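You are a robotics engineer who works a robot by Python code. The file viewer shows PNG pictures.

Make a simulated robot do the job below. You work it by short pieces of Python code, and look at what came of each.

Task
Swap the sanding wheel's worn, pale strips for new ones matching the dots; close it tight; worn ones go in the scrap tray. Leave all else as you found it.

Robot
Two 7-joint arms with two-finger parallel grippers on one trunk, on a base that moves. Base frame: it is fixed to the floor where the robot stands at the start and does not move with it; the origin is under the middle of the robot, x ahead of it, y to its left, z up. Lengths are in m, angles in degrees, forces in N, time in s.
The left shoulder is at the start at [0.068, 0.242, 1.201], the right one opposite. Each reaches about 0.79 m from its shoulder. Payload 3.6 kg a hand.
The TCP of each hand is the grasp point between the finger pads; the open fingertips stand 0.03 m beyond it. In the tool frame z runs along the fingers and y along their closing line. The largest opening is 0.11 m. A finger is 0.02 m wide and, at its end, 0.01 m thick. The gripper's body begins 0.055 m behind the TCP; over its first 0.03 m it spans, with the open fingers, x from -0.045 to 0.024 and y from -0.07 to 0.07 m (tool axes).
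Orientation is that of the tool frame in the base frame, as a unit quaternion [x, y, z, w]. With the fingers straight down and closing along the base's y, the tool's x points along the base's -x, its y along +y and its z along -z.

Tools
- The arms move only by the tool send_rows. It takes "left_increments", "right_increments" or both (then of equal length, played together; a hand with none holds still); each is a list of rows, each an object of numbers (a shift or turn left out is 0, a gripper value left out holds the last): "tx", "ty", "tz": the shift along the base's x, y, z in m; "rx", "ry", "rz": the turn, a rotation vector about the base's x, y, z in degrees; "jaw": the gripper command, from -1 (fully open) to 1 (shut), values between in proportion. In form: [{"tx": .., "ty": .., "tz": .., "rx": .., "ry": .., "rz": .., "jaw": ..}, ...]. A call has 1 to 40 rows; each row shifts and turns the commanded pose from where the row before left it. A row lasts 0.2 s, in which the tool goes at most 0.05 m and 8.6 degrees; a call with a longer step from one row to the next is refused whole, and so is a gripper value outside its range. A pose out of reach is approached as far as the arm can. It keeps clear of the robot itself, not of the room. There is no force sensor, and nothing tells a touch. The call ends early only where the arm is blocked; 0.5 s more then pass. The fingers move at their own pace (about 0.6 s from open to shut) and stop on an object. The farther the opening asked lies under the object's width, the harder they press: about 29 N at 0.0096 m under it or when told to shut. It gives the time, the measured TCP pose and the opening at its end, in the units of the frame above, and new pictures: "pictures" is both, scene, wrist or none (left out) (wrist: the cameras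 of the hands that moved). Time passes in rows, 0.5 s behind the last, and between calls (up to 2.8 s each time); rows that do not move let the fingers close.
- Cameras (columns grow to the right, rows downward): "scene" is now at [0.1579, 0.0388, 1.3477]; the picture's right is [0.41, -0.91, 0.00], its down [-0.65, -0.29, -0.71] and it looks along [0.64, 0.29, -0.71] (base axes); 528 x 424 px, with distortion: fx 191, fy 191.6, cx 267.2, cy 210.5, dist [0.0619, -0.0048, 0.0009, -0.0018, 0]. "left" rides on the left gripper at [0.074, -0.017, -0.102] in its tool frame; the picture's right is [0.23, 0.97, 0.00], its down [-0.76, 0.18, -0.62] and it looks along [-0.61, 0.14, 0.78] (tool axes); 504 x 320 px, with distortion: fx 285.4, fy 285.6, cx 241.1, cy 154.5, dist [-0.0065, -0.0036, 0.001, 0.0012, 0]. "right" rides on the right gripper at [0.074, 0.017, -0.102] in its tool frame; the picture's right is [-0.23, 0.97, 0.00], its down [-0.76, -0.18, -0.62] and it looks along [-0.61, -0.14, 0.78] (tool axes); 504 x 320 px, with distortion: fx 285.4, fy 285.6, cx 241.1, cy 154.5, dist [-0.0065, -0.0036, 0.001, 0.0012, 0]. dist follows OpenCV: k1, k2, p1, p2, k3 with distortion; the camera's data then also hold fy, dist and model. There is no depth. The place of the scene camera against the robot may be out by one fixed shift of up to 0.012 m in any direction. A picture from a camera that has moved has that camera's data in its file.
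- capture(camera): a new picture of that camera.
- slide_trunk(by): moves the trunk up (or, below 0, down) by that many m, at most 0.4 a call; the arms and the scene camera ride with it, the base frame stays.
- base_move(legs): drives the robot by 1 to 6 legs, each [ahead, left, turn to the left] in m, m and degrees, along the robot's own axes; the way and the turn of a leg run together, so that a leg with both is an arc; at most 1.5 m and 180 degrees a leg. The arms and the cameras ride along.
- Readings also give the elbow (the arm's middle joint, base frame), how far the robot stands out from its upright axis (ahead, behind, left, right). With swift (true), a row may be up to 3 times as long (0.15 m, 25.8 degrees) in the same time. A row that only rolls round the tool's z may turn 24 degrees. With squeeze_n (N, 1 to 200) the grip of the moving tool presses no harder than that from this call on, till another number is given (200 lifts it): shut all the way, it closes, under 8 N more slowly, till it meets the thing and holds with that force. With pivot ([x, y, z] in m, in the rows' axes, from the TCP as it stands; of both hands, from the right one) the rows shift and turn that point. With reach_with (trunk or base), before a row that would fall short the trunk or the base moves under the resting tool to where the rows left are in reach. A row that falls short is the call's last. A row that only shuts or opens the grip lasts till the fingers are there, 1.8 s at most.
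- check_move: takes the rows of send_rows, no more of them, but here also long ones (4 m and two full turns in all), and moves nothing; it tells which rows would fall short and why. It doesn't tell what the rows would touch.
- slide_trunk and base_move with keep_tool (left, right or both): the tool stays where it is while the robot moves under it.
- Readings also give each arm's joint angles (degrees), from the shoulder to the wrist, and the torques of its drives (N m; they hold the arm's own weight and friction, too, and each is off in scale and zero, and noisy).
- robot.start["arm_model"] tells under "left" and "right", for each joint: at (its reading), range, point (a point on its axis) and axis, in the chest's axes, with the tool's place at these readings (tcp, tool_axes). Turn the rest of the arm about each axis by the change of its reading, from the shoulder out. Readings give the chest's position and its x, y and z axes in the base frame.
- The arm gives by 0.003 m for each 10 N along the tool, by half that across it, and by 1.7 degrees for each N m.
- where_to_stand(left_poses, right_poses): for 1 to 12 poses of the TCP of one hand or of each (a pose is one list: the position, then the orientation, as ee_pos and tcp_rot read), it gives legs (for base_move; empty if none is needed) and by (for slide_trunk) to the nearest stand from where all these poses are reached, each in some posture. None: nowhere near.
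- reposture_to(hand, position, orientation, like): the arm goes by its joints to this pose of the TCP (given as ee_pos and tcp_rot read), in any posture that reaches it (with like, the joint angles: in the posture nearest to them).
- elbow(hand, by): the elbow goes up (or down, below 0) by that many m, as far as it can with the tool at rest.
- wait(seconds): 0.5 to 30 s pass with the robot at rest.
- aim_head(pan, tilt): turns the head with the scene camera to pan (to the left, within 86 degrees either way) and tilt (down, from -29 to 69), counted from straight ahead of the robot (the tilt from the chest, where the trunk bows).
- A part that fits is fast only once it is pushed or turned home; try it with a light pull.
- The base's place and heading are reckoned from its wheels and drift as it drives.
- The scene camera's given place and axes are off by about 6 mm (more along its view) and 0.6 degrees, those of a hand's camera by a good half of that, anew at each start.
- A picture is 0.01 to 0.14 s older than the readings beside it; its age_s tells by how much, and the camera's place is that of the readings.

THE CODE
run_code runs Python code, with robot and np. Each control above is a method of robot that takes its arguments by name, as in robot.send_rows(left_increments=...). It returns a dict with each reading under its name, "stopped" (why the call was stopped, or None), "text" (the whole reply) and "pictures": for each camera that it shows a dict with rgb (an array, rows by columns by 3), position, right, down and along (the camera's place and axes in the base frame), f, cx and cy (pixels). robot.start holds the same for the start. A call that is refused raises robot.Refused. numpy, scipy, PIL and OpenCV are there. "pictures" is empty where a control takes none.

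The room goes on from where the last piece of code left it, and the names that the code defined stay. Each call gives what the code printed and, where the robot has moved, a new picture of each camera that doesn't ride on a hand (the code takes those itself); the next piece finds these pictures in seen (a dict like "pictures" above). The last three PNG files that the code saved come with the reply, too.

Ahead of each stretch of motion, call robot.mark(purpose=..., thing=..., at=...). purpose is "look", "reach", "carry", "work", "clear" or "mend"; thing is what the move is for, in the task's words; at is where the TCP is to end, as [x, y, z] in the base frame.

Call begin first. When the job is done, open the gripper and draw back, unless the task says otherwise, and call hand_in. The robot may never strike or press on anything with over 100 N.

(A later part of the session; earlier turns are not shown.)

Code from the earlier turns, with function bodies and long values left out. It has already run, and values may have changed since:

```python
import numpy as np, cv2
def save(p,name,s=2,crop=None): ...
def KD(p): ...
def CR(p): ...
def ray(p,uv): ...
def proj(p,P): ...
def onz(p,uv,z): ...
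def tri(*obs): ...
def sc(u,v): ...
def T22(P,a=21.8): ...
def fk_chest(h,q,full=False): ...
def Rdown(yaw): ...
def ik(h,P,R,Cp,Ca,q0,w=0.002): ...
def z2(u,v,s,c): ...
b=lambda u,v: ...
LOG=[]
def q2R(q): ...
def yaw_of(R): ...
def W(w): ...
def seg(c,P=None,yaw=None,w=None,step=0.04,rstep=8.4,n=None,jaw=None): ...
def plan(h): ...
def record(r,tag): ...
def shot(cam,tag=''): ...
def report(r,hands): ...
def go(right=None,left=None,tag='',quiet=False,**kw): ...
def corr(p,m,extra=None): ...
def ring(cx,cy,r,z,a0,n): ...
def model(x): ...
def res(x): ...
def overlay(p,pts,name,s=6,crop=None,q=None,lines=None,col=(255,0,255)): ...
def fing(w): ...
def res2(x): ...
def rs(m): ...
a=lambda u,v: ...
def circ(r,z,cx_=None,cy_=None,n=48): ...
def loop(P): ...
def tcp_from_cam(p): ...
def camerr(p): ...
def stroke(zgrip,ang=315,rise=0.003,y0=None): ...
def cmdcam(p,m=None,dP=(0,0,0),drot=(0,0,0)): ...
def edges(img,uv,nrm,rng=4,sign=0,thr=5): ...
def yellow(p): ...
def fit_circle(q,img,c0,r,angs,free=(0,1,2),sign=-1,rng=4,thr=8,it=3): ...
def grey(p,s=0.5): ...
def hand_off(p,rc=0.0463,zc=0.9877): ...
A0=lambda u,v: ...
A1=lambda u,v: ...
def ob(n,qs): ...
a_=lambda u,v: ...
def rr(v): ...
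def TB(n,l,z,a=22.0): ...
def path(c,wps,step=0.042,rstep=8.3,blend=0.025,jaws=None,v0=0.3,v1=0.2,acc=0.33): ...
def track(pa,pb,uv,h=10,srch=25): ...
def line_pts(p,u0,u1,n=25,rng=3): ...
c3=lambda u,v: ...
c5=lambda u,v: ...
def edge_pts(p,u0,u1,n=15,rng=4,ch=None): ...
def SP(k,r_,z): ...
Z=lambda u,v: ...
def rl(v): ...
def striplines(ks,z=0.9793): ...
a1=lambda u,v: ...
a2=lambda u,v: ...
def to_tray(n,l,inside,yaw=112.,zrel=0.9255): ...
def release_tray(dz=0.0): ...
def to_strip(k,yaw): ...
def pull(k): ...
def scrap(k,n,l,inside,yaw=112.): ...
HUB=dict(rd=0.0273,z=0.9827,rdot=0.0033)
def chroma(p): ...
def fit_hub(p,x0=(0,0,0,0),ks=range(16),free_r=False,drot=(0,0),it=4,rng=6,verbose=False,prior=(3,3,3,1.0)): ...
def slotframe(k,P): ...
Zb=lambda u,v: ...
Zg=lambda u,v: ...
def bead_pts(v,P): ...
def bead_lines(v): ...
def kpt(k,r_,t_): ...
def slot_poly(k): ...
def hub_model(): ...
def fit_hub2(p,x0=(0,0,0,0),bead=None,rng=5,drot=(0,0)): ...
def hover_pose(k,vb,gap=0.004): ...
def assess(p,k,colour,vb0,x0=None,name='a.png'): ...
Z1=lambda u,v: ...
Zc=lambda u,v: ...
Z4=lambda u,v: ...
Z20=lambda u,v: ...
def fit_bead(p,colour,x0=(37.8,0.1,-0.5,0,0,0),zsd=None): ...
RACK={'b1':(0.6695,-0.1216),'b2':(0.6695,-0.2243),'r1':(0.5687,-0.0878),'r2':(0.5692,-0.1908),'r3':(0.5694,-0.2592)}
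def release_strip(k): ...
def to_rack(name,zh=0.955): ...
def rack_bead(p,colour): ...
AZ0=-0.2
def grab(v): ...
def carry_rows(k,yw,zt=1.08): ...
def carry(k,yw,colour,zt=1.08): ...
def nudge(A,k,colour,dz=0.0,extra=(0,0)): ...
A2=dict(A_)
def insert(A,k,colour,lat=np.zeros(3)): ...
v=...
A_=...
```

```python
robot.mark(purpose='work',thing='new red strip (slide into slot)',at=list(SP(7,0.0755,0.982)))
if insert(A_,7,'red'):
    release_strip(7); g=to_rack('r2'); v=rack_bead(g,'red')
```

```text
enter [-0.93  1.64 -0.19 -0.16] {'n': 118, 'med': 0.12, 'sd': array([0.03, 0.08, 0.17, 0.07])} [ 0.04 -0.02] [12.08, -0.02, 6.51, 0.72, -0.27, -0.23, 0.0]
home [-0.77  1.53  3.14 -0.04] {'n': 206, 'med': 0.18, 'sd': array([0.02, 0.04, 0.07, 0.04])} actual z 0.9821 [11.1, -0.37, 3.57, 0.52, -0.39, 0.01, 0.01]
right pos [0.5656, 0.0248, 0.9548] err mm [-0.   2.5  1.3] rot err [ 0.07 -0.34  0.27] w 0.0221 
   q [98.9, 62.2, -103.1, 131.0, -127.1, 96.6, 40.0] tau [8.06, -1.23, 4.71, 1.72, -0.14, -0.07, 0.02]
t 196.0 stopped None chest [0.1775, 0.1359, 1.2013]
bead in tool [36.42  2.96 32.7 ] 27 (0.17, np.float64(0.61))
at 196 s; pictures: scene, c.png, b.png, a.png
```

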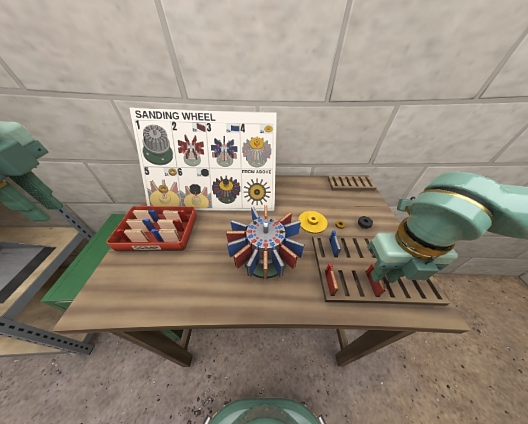

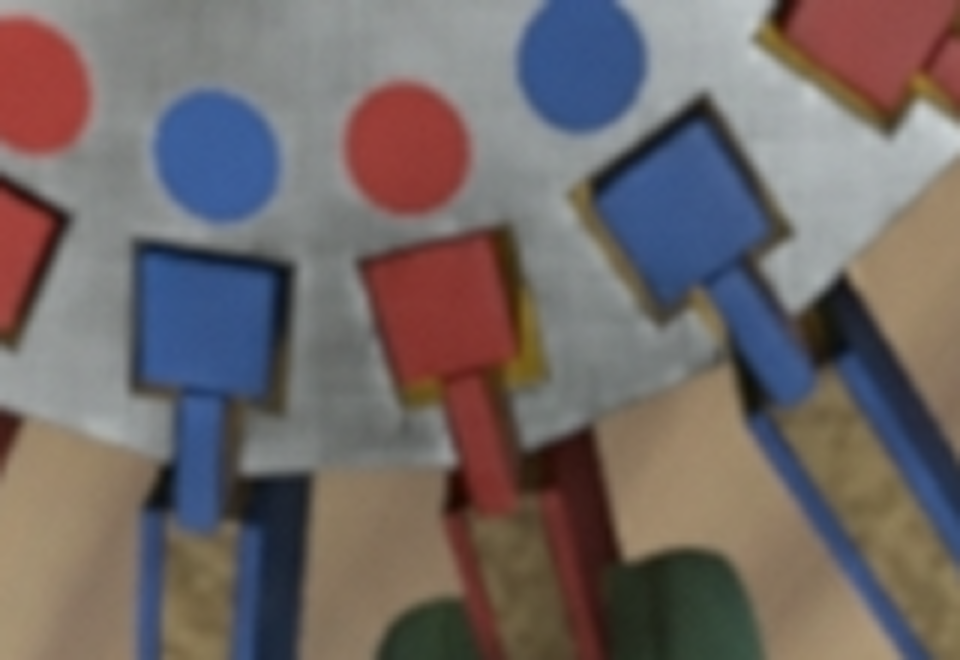

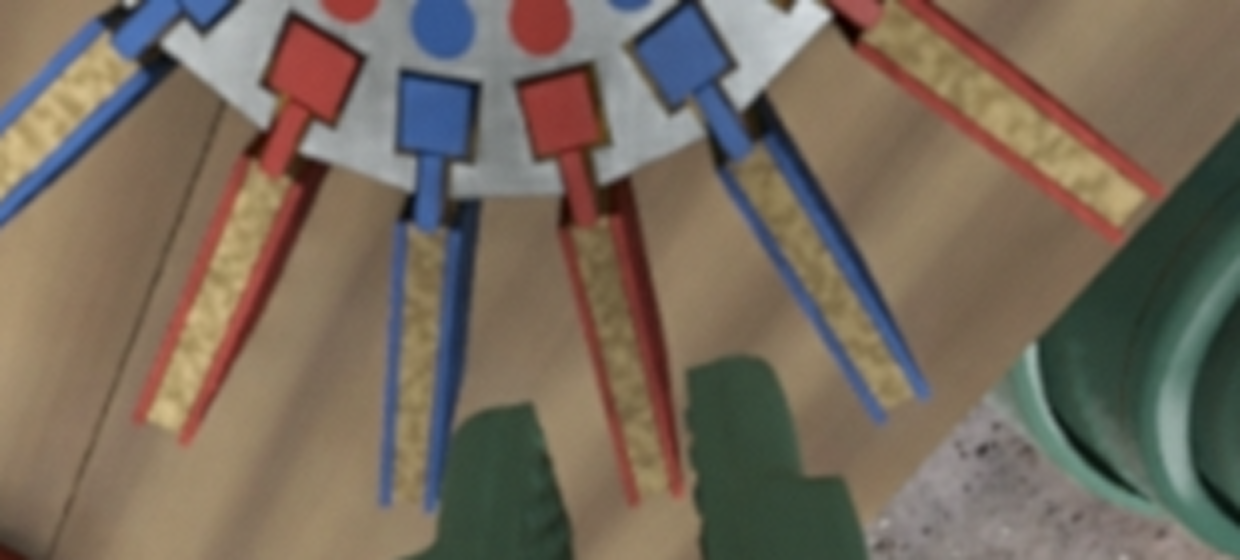

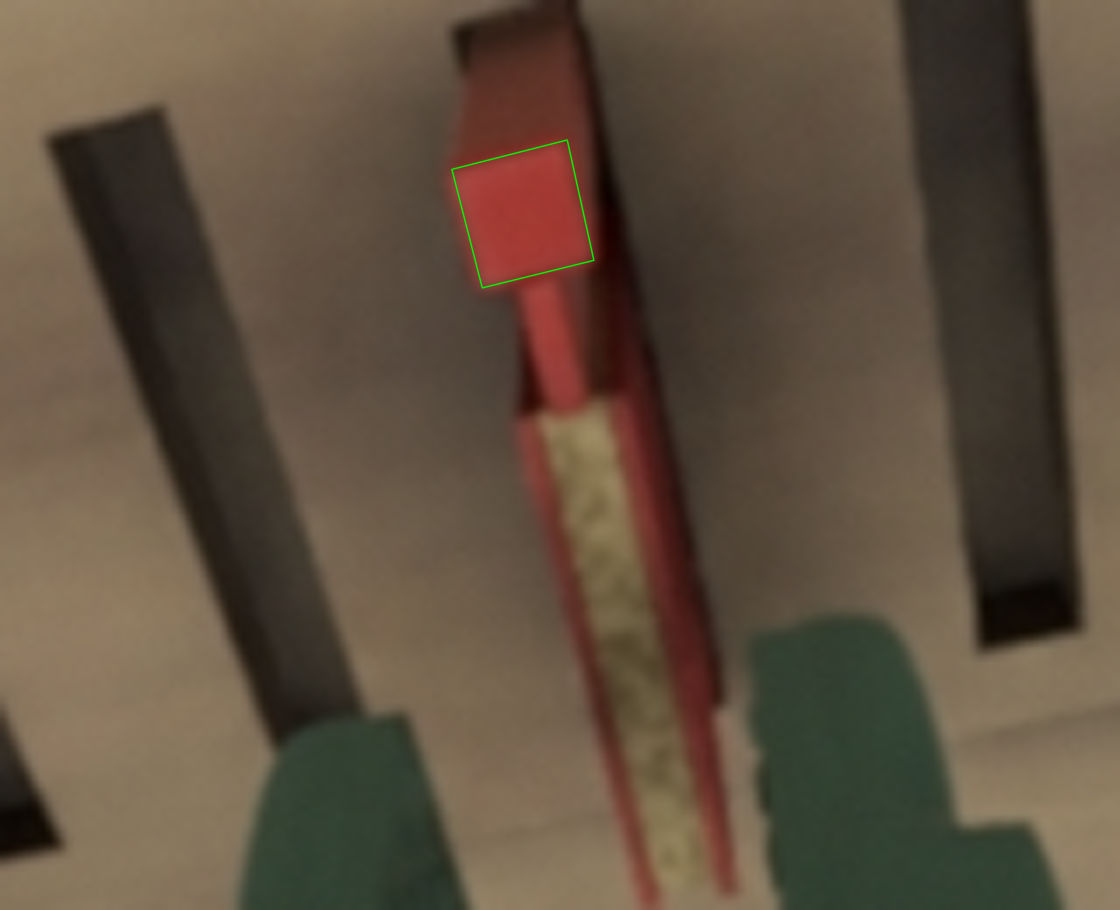

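```python
g=shot('right','overr2b'); v=rack_bead(g,'red')
OFFW=np.array([-0.001,0.0008,0.0002]); VB=np.array([38.3,0.3,-0.5,0,0,0])
if grab(v): A_=carry(13,AZ0+292.5-180,'red',zt=1.058)
```

```text
bead in tool [36.41  2.95 32.7 ] 27 (0.15, np.float64(0.61))
width 0.007
right pos [0.5743, 0.2244, 1.0333] err mm [-1.7  2.6  2.3] rot err [ 0.13  0.19 -0.13] w 0.007 
   q [109.8, 24.0, -100.8, 102.9, -110.3, 98.2, -42.7] tau [12.97, 0.15, 5.95, 0.07, -0.1, -0.06, 0.09]
t 201.8 stopped None chest [0.1759, 0.1344, 1.2051]
bead [38.07  0.06 -0.5   0.    0.    0.  ] 26 (0.12, np.float64(0.89)) | hand off [-1.58  1.42  0.9  -0.22] {'n': 110, 'med': 0.15, 'sd': array([0.06, 0.07, 0.19, 0.08])}
  bead bottom (r-36.8,t) [-0.57 -0.39] top [-0.57 -0.39] bottom over hub mm 4.7 dyaw -0.22
at 202 s; pictures: scene, a.png
```

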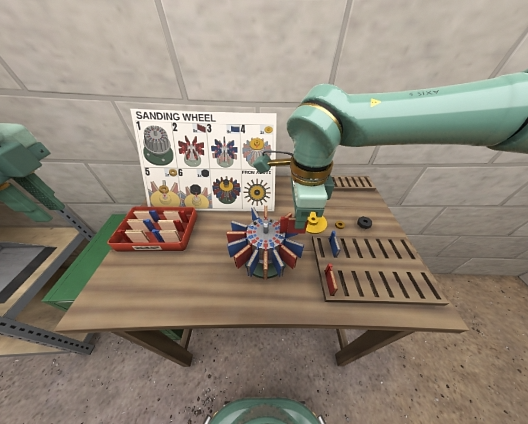

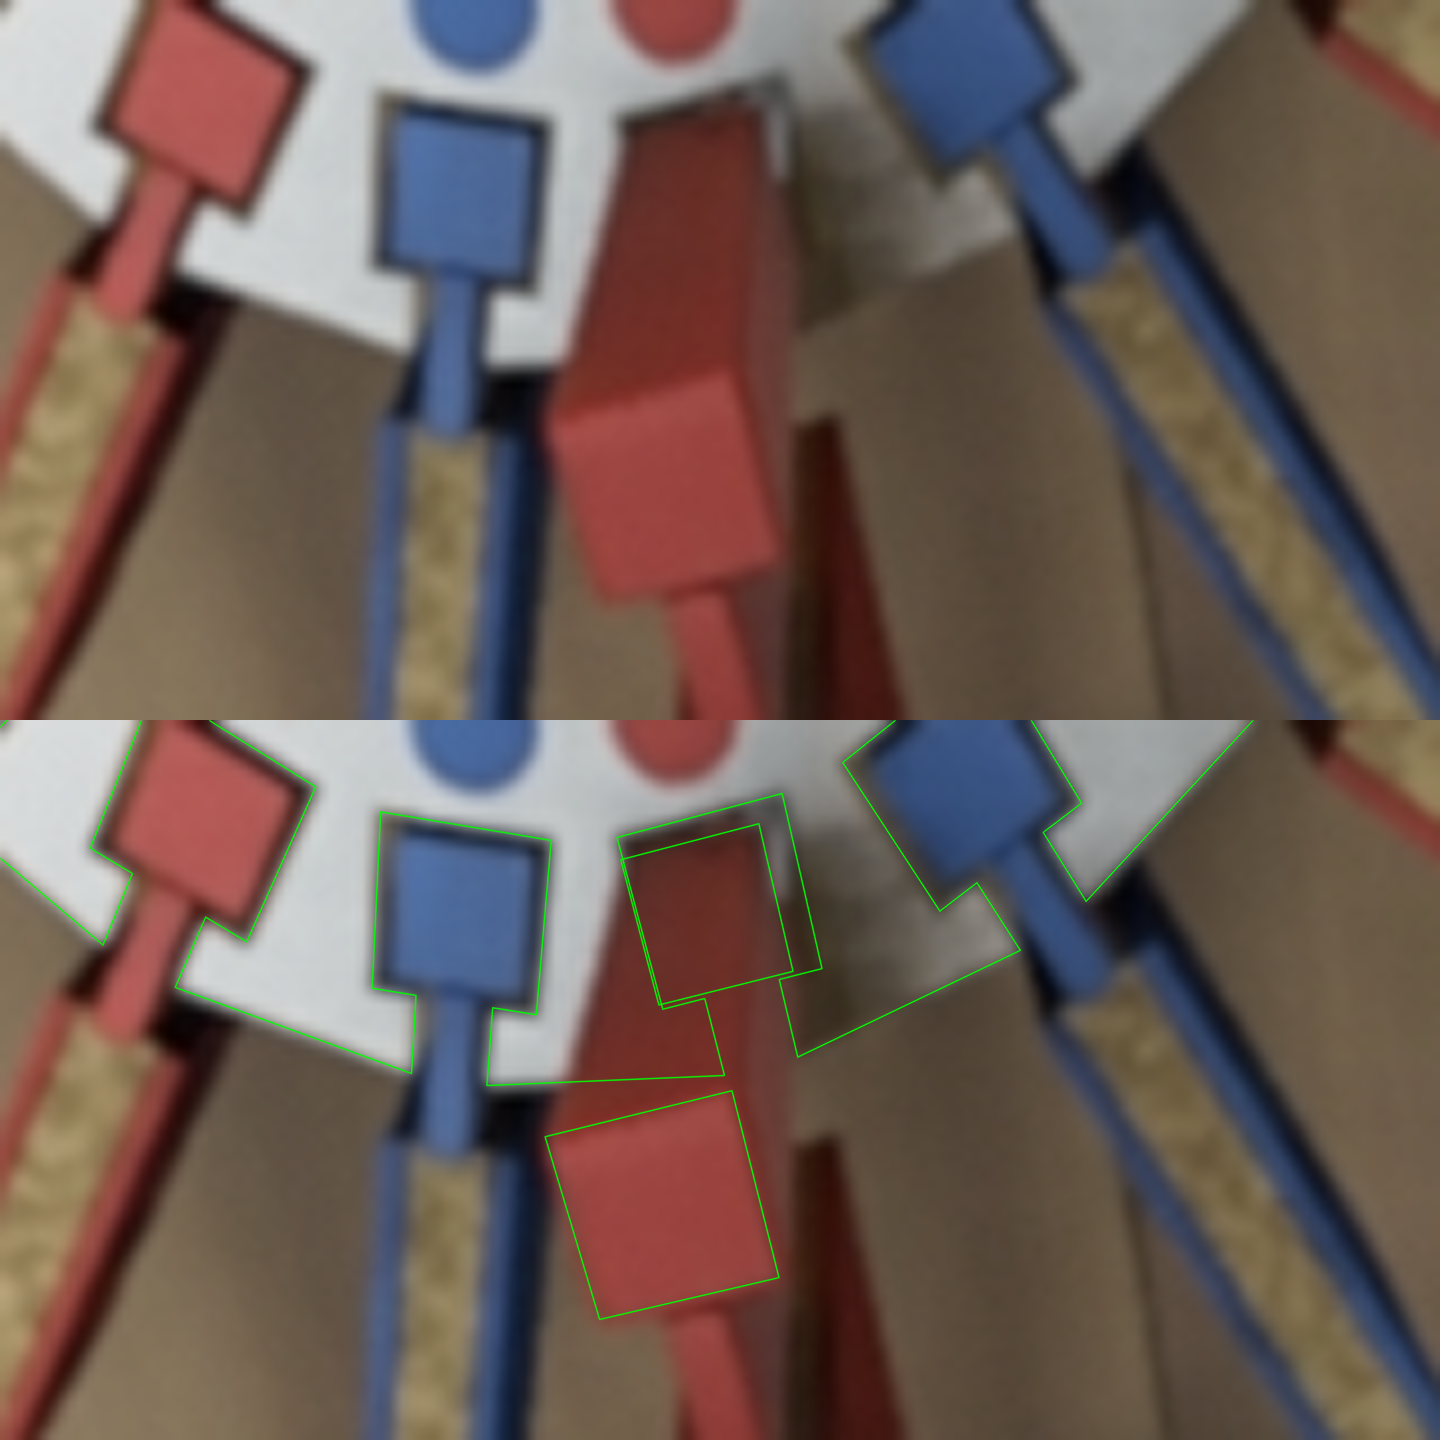

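```python
robot.mark(purpose='work',thing='new red strip (slide into slot)',at=list(SP(13,0.075,0.982)))
if insert(A_,13,'red',A_['err']*0.7):
    release_strip(13); g=to_rack('b1'); v=rack_bead(g,'blue')
```

```text
enter [-1.32  1.18  0.65 -0.2 ] {'n': 128, 'med': 0.15, 'sd': array([0.06, 0.07, 0.16, 0.07])} [-0.02  0.01] [12.82, -0.3, 5.23, -0.86, -0.21, 0.34, -0.01]
home [-1.07  1.37  2.44 -0.16] {'n': 220, 'med': 0.17, 'sd': array([0.03, 0.03, 0.07, 0.04])} actual z 0.9814 [11.22, -0.81, 4.05, 0.1, -0.26, 0.14, 0.06]
right pos [0.632, 0.1252, 0.9562] err mm [-0.7  1.1  2.7] rot err [0.11 0.02 0.27] w 0.0217 
   q [96.7, 41.6, -99.0, 106.2, -122.9, 97.0, 35.4] tau [12.58, -0.11, 5.76, 1.55, -0.13, -0.1, -0.01]
t 209.4 stopped None chest [0.1752, 0.1353, 1.2049]
bead in tool [36.49  2.85 32.7 ] 27 (0.06, np.float64(0.41))
at 209 s; pictures: scene, c.png, b.png, a.png
```

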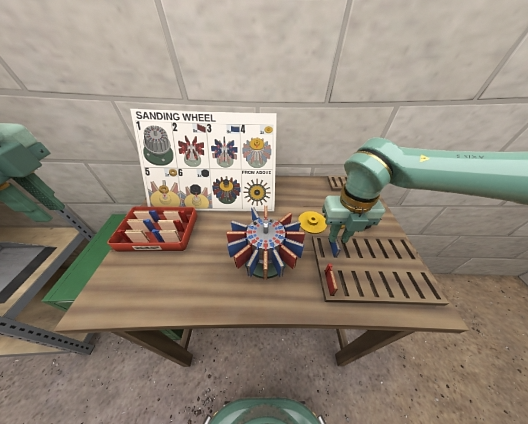

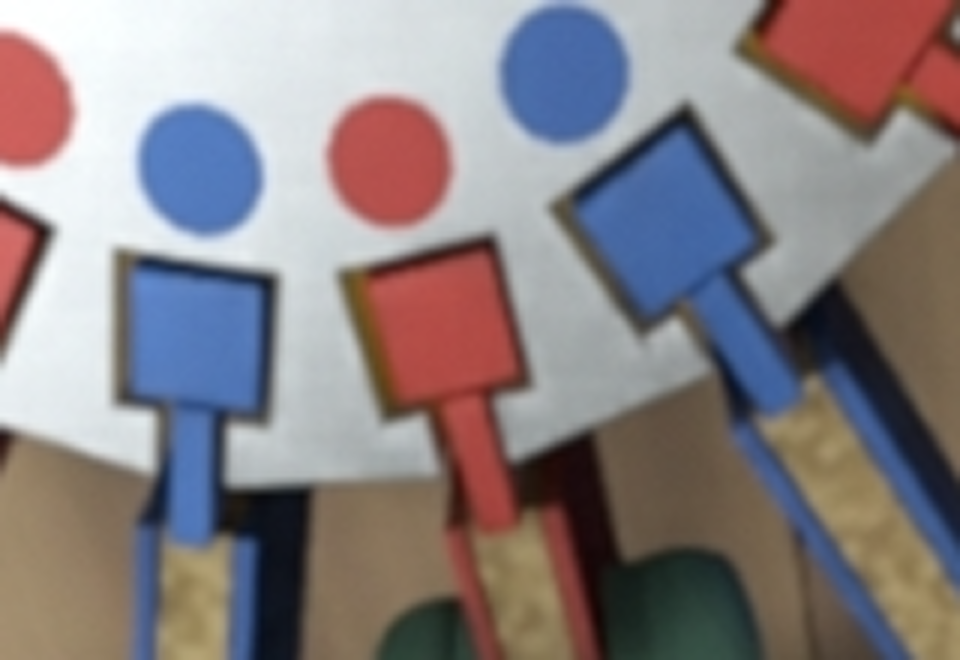

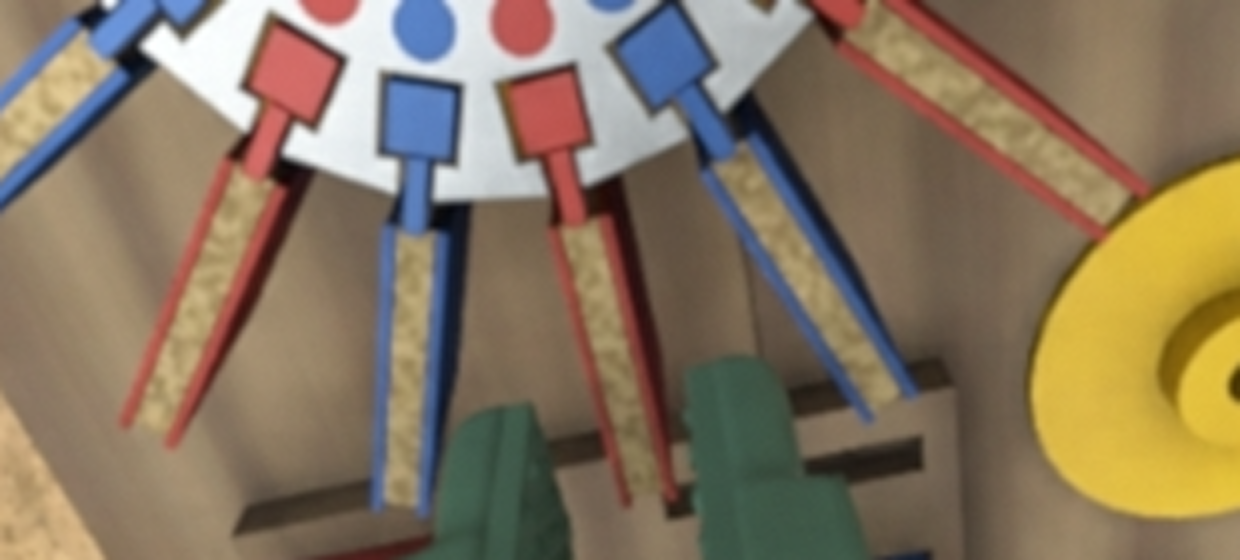

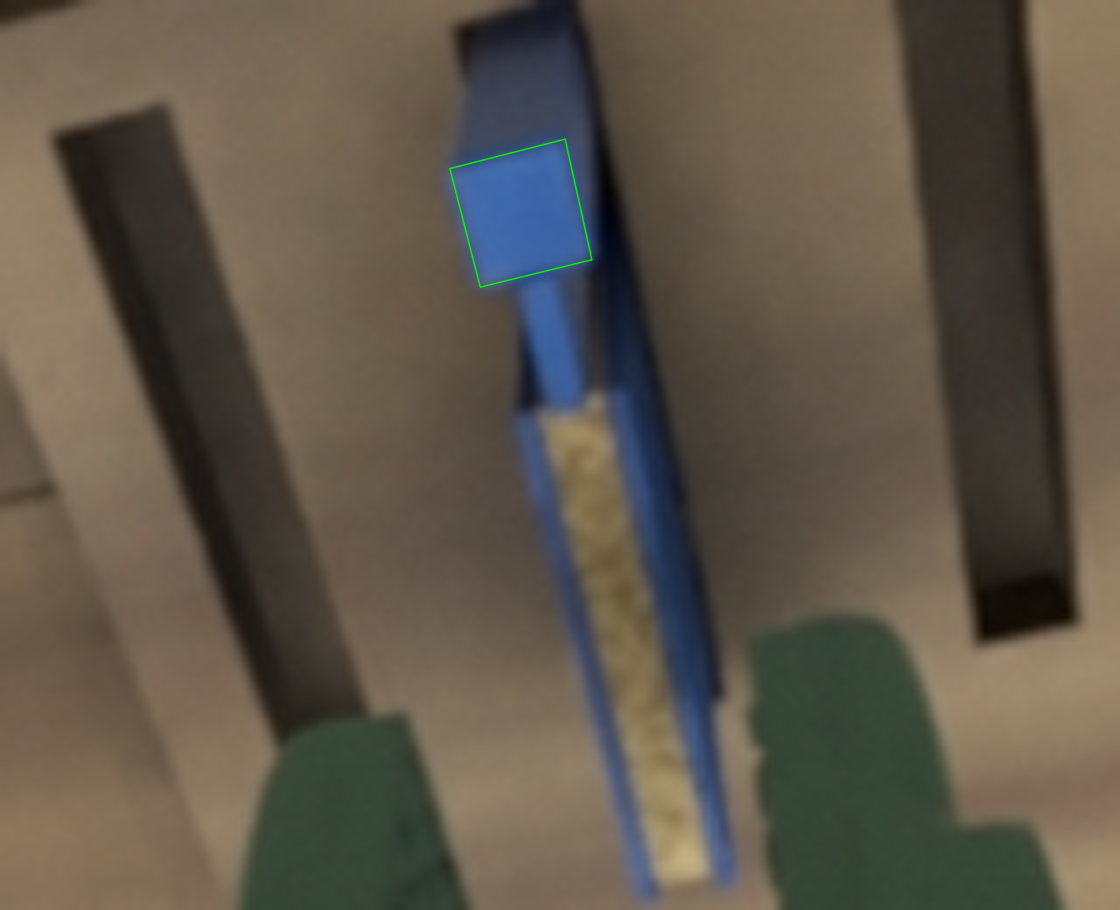

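```python
OFFW=np.array([-0.0012,0.0012,0.0004]); VB=np.array([38.1,0.2,-0.5,0,0,0])
if grab(v): A_=carry(0,AZ0+180,'blue',zt=1.058)
```

```text
width 0.0068
right pos [0.6207, 0.2905, 1.0328] err mm [-2.2 -0.   2. ] rot err [ 0.11 -0.11  0.09] w 0.0068 
   q [111.1, 10.5, -106.0, 78.8, -103.0, 95.2, -121.4] tau [14.31, 0.56, 5.66, -0.82, -0.12, -0.1, 0.01]
t 216.9 stopped None chest [0.1751, 0.1354, 1.2049]
bead [38.34  0.35 -0.5   0.    0.    0.  ] 27 (0.17, np.float64(0.61)) | hand off [-0.57 -0.23  0.03 -0.11] {'n': 117, 'med': 0.11, 'sd': array([0.05, 0.07, 0.19, 0.07])}
  bead bottom (r-36.8,t) [ 0.39 -1.21] top [ 0.39 -1.21] bottom over hub mm 3.6 dyaw -0.11
at 217 s; pictures: scene, a.png
```

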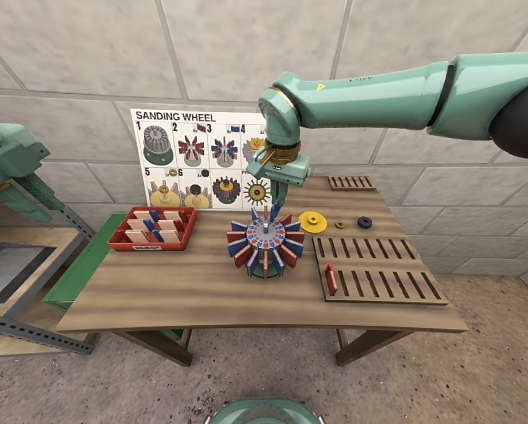

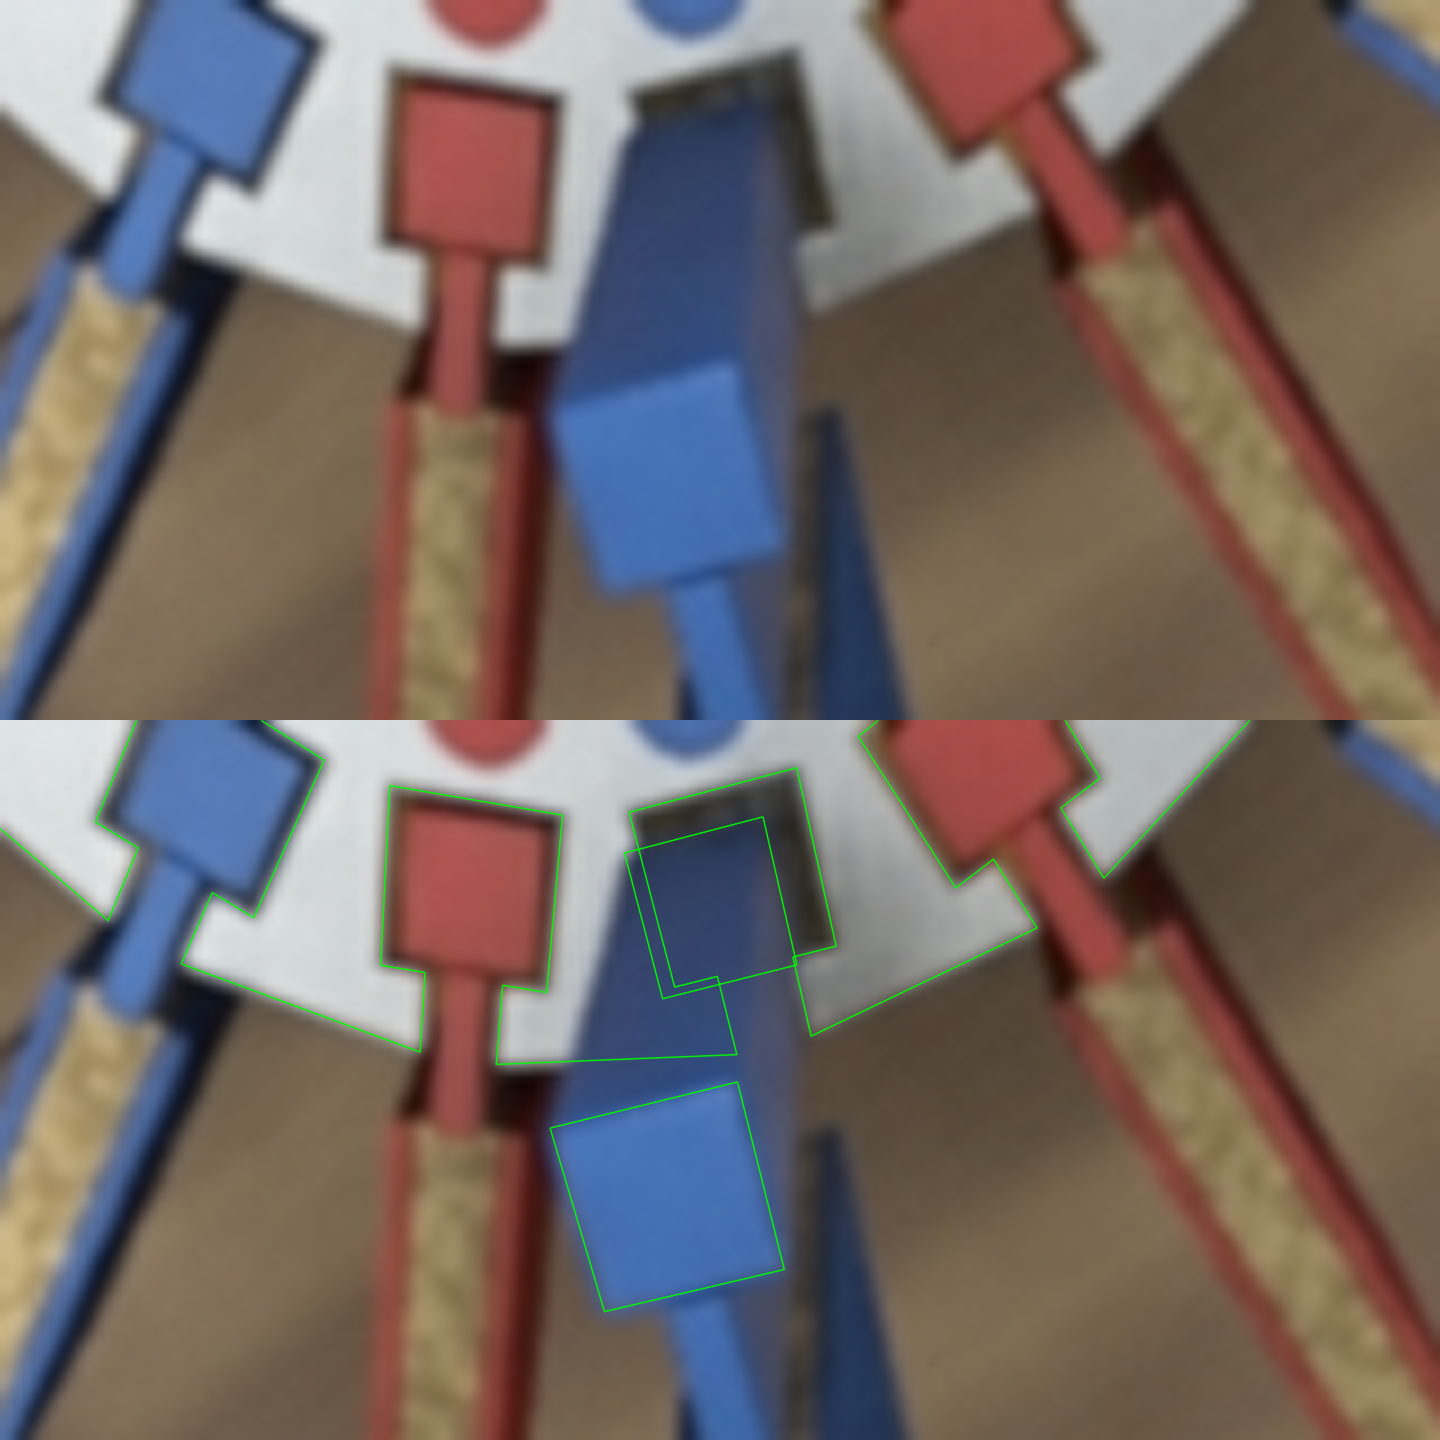

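```python
robot.mark(purpose='work',thing='new blue strip (slide into slot)',at=list(SP(0,0.075,0.982)))
A2=dict(A_); A2['err']=A_['err']*0.8
A_=nudge(A2,0,'blue',-0.0015)
```

```text
bead [38.34  0.36 -0.5   0.    0.    0.  ] 27 (0.17, np.float64(0.63)) | hand off [-0.36 -0.46  0.15 -0.15] {'n': 110, 'med': 0.12, 'sd': array([0.05, 0.08, 0.2 , 0.08])}
  bead bottom (r-36.8,t) [ 0.29 -0.43] top [ 0.29 -0.43] bottom over hub mm 2.3 dyaw -0.15
at 217 s; pictures: scene, a.png
```

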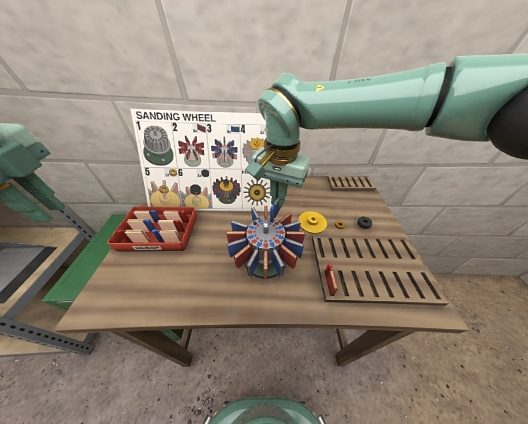

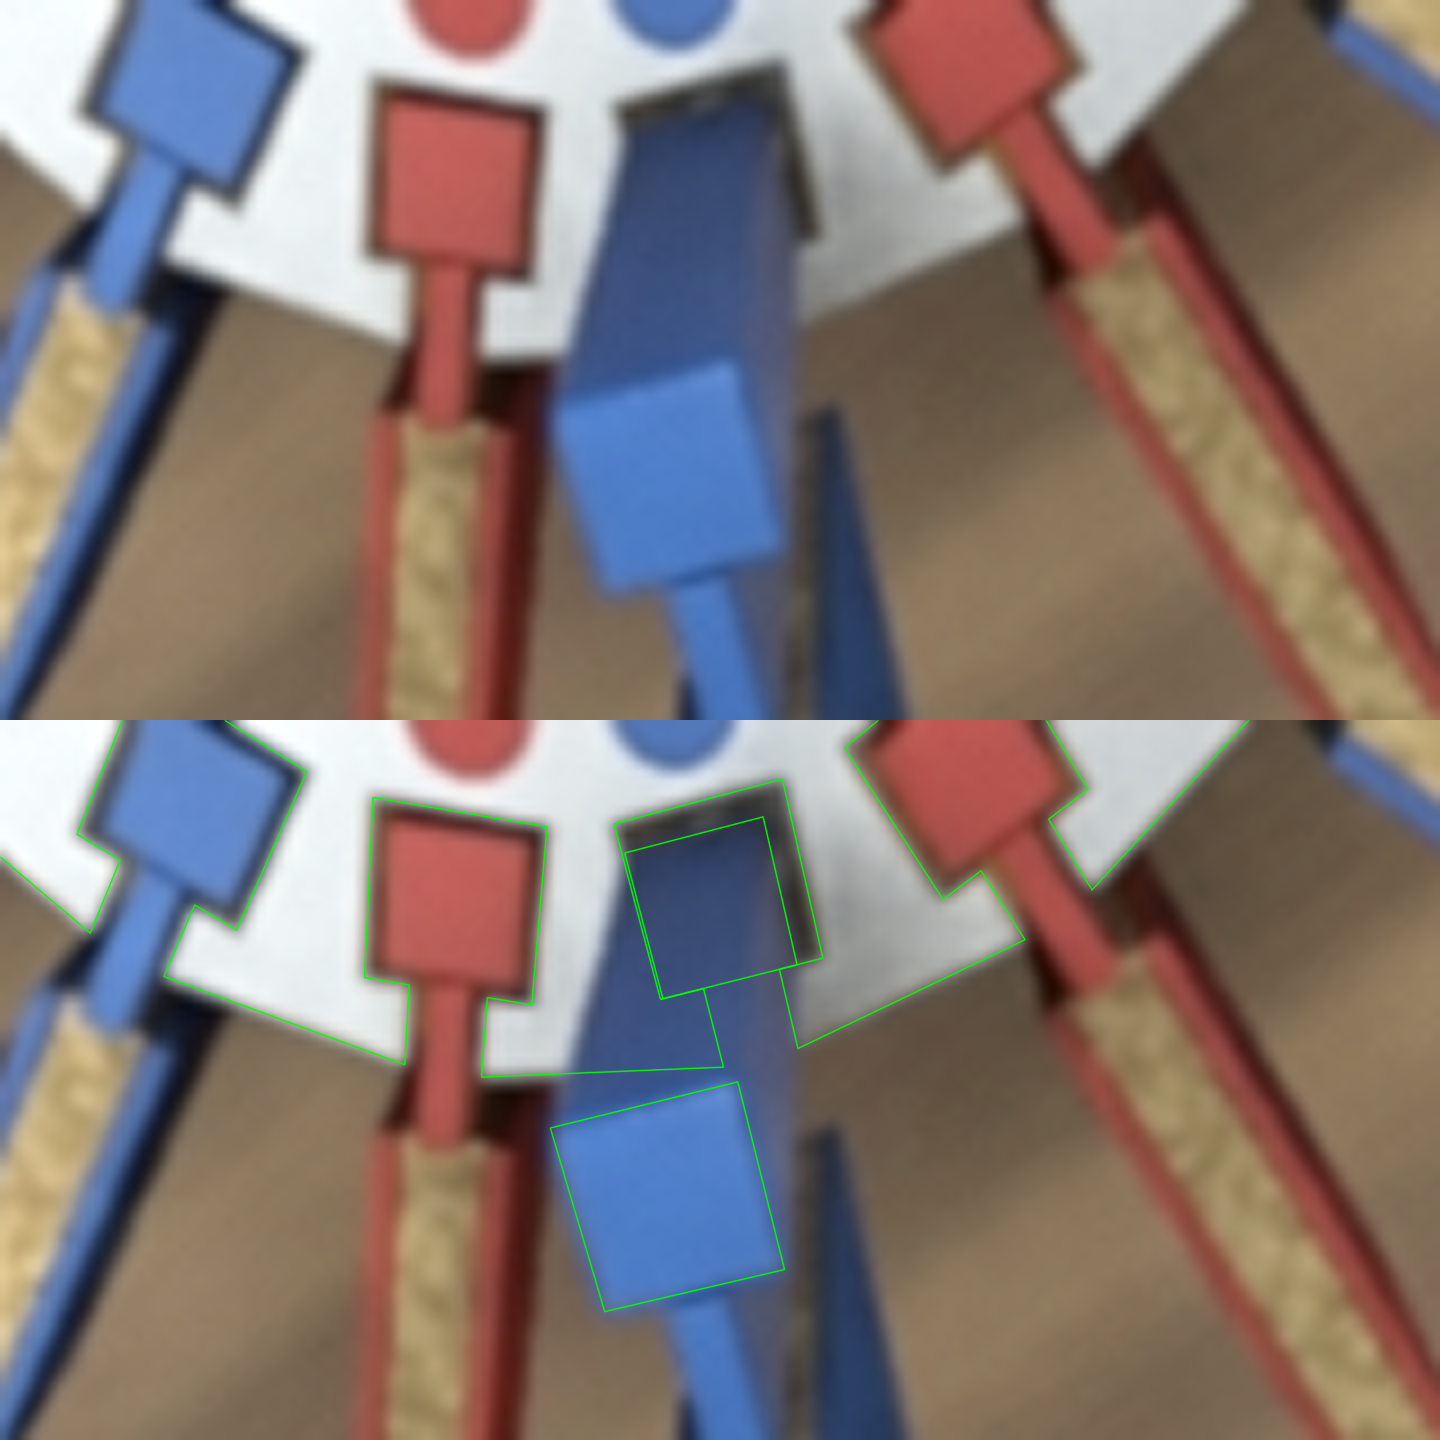

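```python
if insert(A_,0,'blue',A_['err']*0.8):
    release_strip(0)
    RACK['r1']=(0.5678,-0.0898)
    g=to_rack('r1'); v=rack_bead(g,'red')
    c=plan('right'); P=c['P']
    for yw in (AZ0+67.5-180,AZ0+67.5+180):
        H,_=hover_pose(3,VB); c=plan('right')
        rows=path(c,[([P[0],P[1],1.03],None),(P+(H-P)*0.3+[0,0,1.08-(P+(H-P)*0.3)[2]],22+(yw-22)*0.3),([H[0],H[1],1.08],yw)],rstep=8.5,v0=1,v1=1)+[{'tz':-0.05},{'tz':-0.05}]
        print(yw,len(rows),robot.check_move(right_increments=rows)['text'])
```

```text
enter [-1.09  0.11  0.14 -0.16] {'n': 136, 'med': 0.13, 'sd': array([0.04, 0.06, 0.15, 0.06])} [-0.04  0.01] [14.27, 0.22, 5.33, -0.63, -0.14, -0.01, 0.06]
home [-1.1   0.09  3.4  -0.12] {'n': 223, 'med': 0.13, 'sd': array([0.02, 0.04, 0.06, 0.03])} actual z 0.9824 [11.37, -1.66, 3.15, -0.31, -0.13, -0.05, 0.05]
right pos [0.5235, 0.1166, 0.9549] err mm [-3.   1.2  1.4] rot err [-0.09 -0.13 -0.2 ] w 0.0221 
   q [95.8, 42.2, -100.0, 128.2, -128.3, 98.7, 56.7] tau [10.32, -0.44, 4.94, 1.18, -0.1, 0.0, 0.08]
t 226.4 stopped None chest [0.1758, 0.1344, 1.2044]
bead in tool [39.35  2.63 32.7 ] 26 (0.24, np.float64(0.77))
-112.7 20 every row is in reach
247.3 30 right hand would fall short: row 27, 28 (row 27: joint 7 at its end (1 is at the shoulder); short by 0.007 m and 6.0 degrees; another posture of the arm reaches the last pose; with reach_with the robot looks for a place from which the rows are in reach)
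at 226 s; pictures: scene, c.png, b.png, a.png
```

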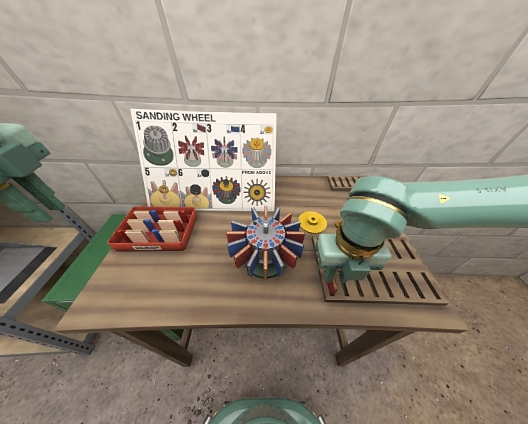

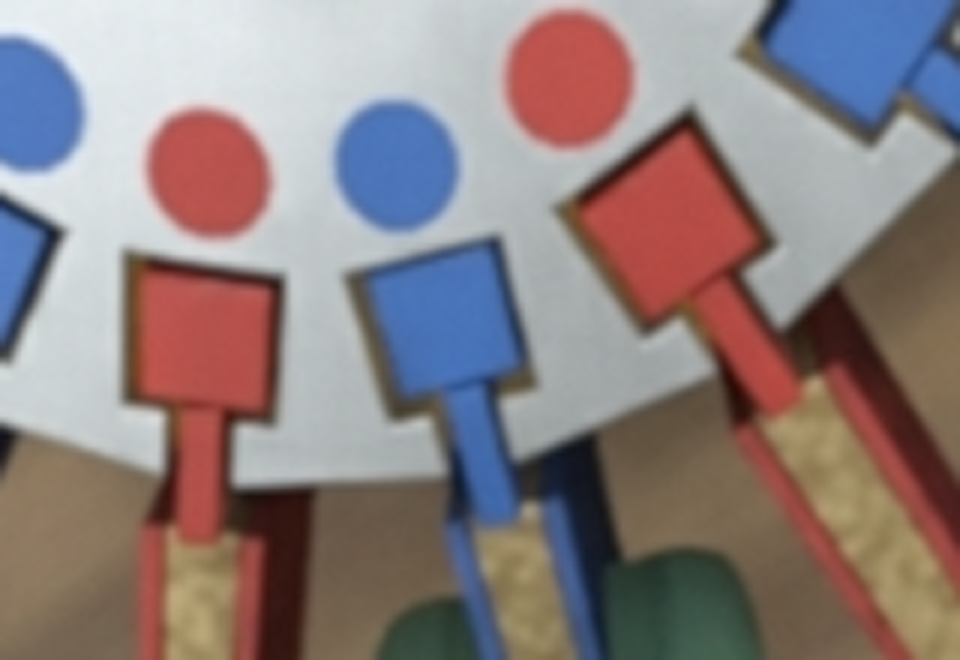

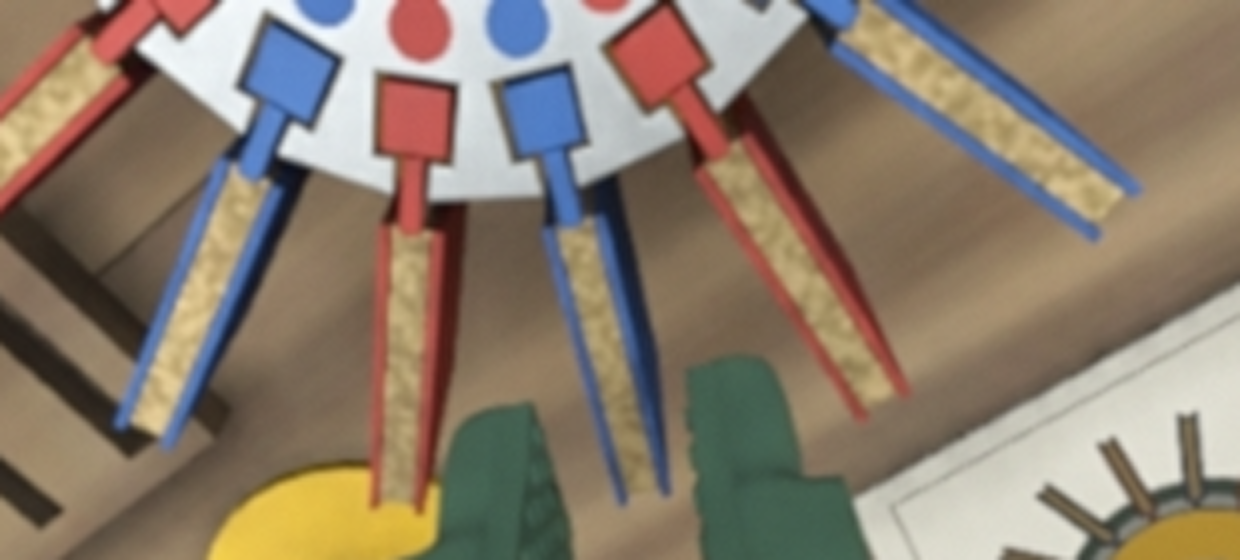

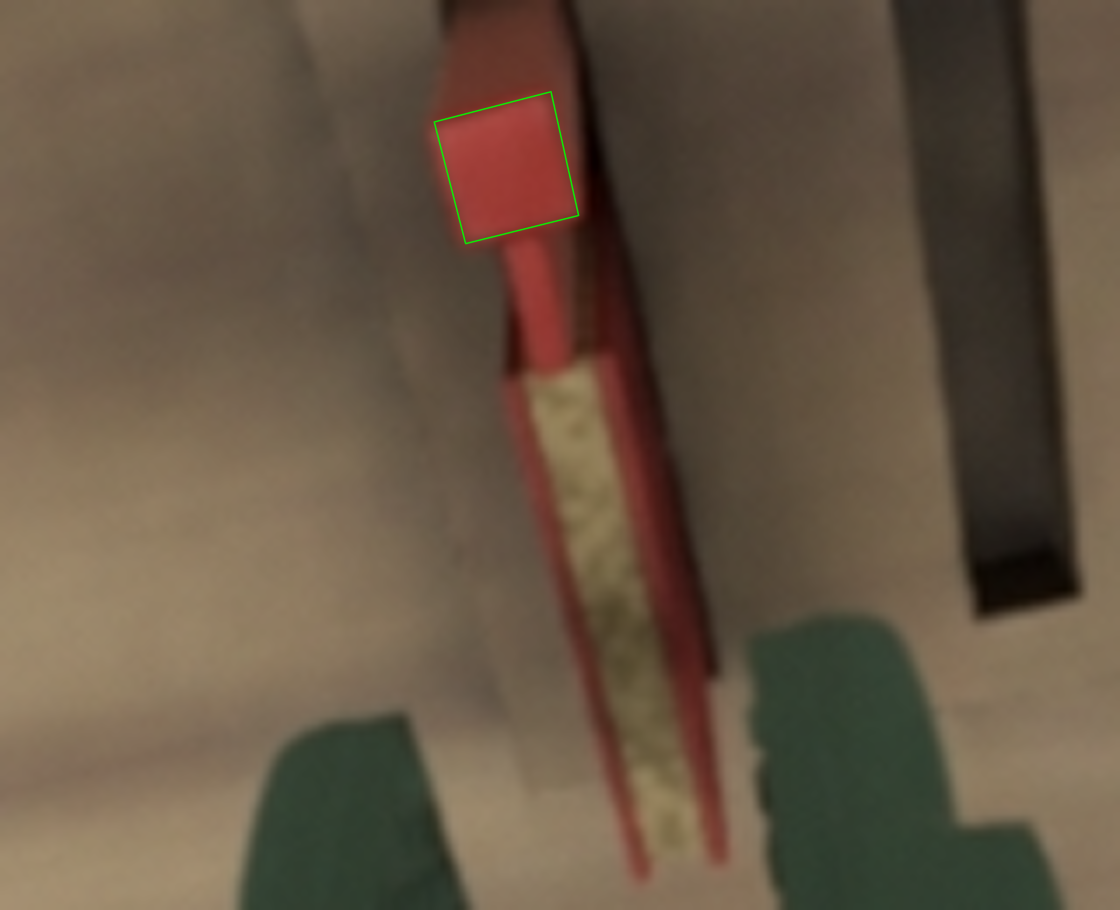

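```python
OFFW=np.array([-0.0008,0.0006,0.0002])
if grab(v): A_=carry(3,AZ0+67.5-180,'red',zt=1.08)
```

```text
width 0.0068
right pos [0.5753, 0.3605, 1.0326] err mm [-1.4 -0.1  1.6] rot err [-0.1   0.35 -0.3 ] w 0.0068 
   q [94.9, -2.0, -81.6, 68.7, -136.0, 119.5, 164.6] tau [14.49, -0.68, 5.34, 1.61, -0.07, 0.02, 0.0]
t 233.3 stopped None chest [0.1757, 0.1347, 1.2044]
bead [37.19  0.38 -0.5   0.    0.    0.  ] 25 (0.13, np.float64(0.69)) | hand off [-1.72 -0.63 -0.65 -0.51] {'n': 135, 'med': 0.13, 'sd': array([0.07, 0.03, 0.16, 0.07])}
  bead bottom (r-36.8,t) [-0.57  0.88] top [-0.57  0.88] bottom over hub mm 3.1 dyaw -0.51
at 233 s; pictures: scene, a.png
```

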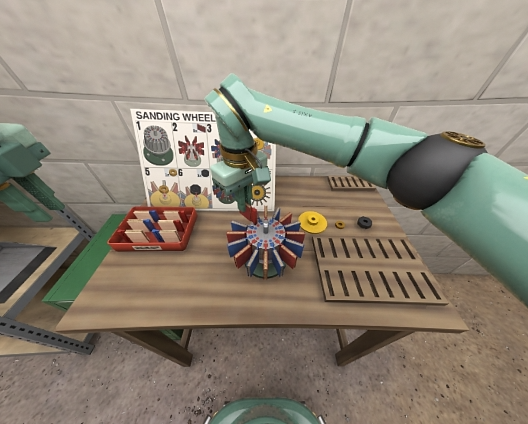

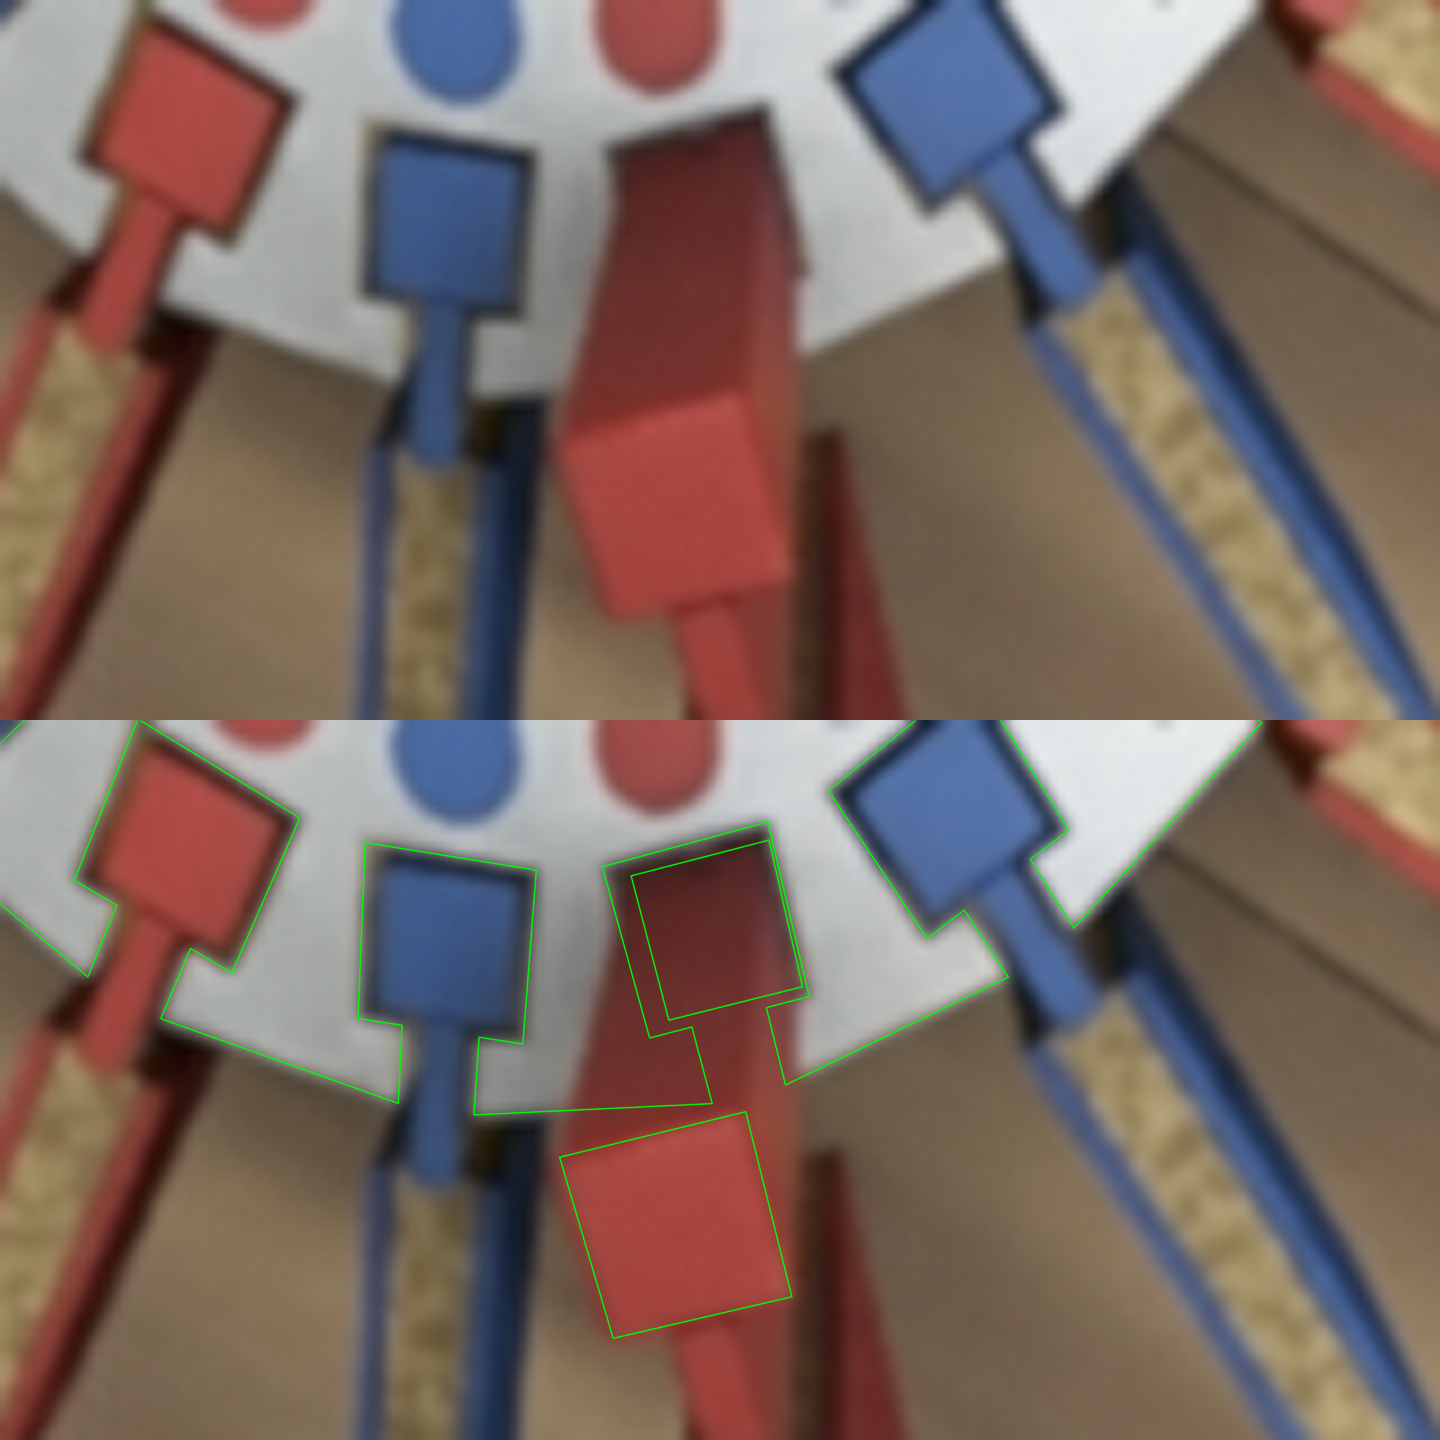

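```python
robot.mark(purpose='work',thing='new red strip (slide into slot)',at=list(SP(3,0.074,0.982)))
A2=dict(A_); A2['err']=A_['err']*0.65
A_=nudge(A2,3,'red',-0.001)
```

```text
bead [37.22  0.34 -0.5   0.    0.    0.  ] 24 (0.15, np.float64(0.71)) | hand off [-1.9  -0.48 -0.77 -0.51] {'n': 130, 'med': 0.13, 'sd': array([0.08, 0.03, 0.17, 0.07])}
  bead bottom (r-36.8,t) [-0.16  0.5 ] top [-0.16  0.5 ] bottom over hub mm 2.0 dyaw -0.51
at 234 s; pictures: scene, a.png
```

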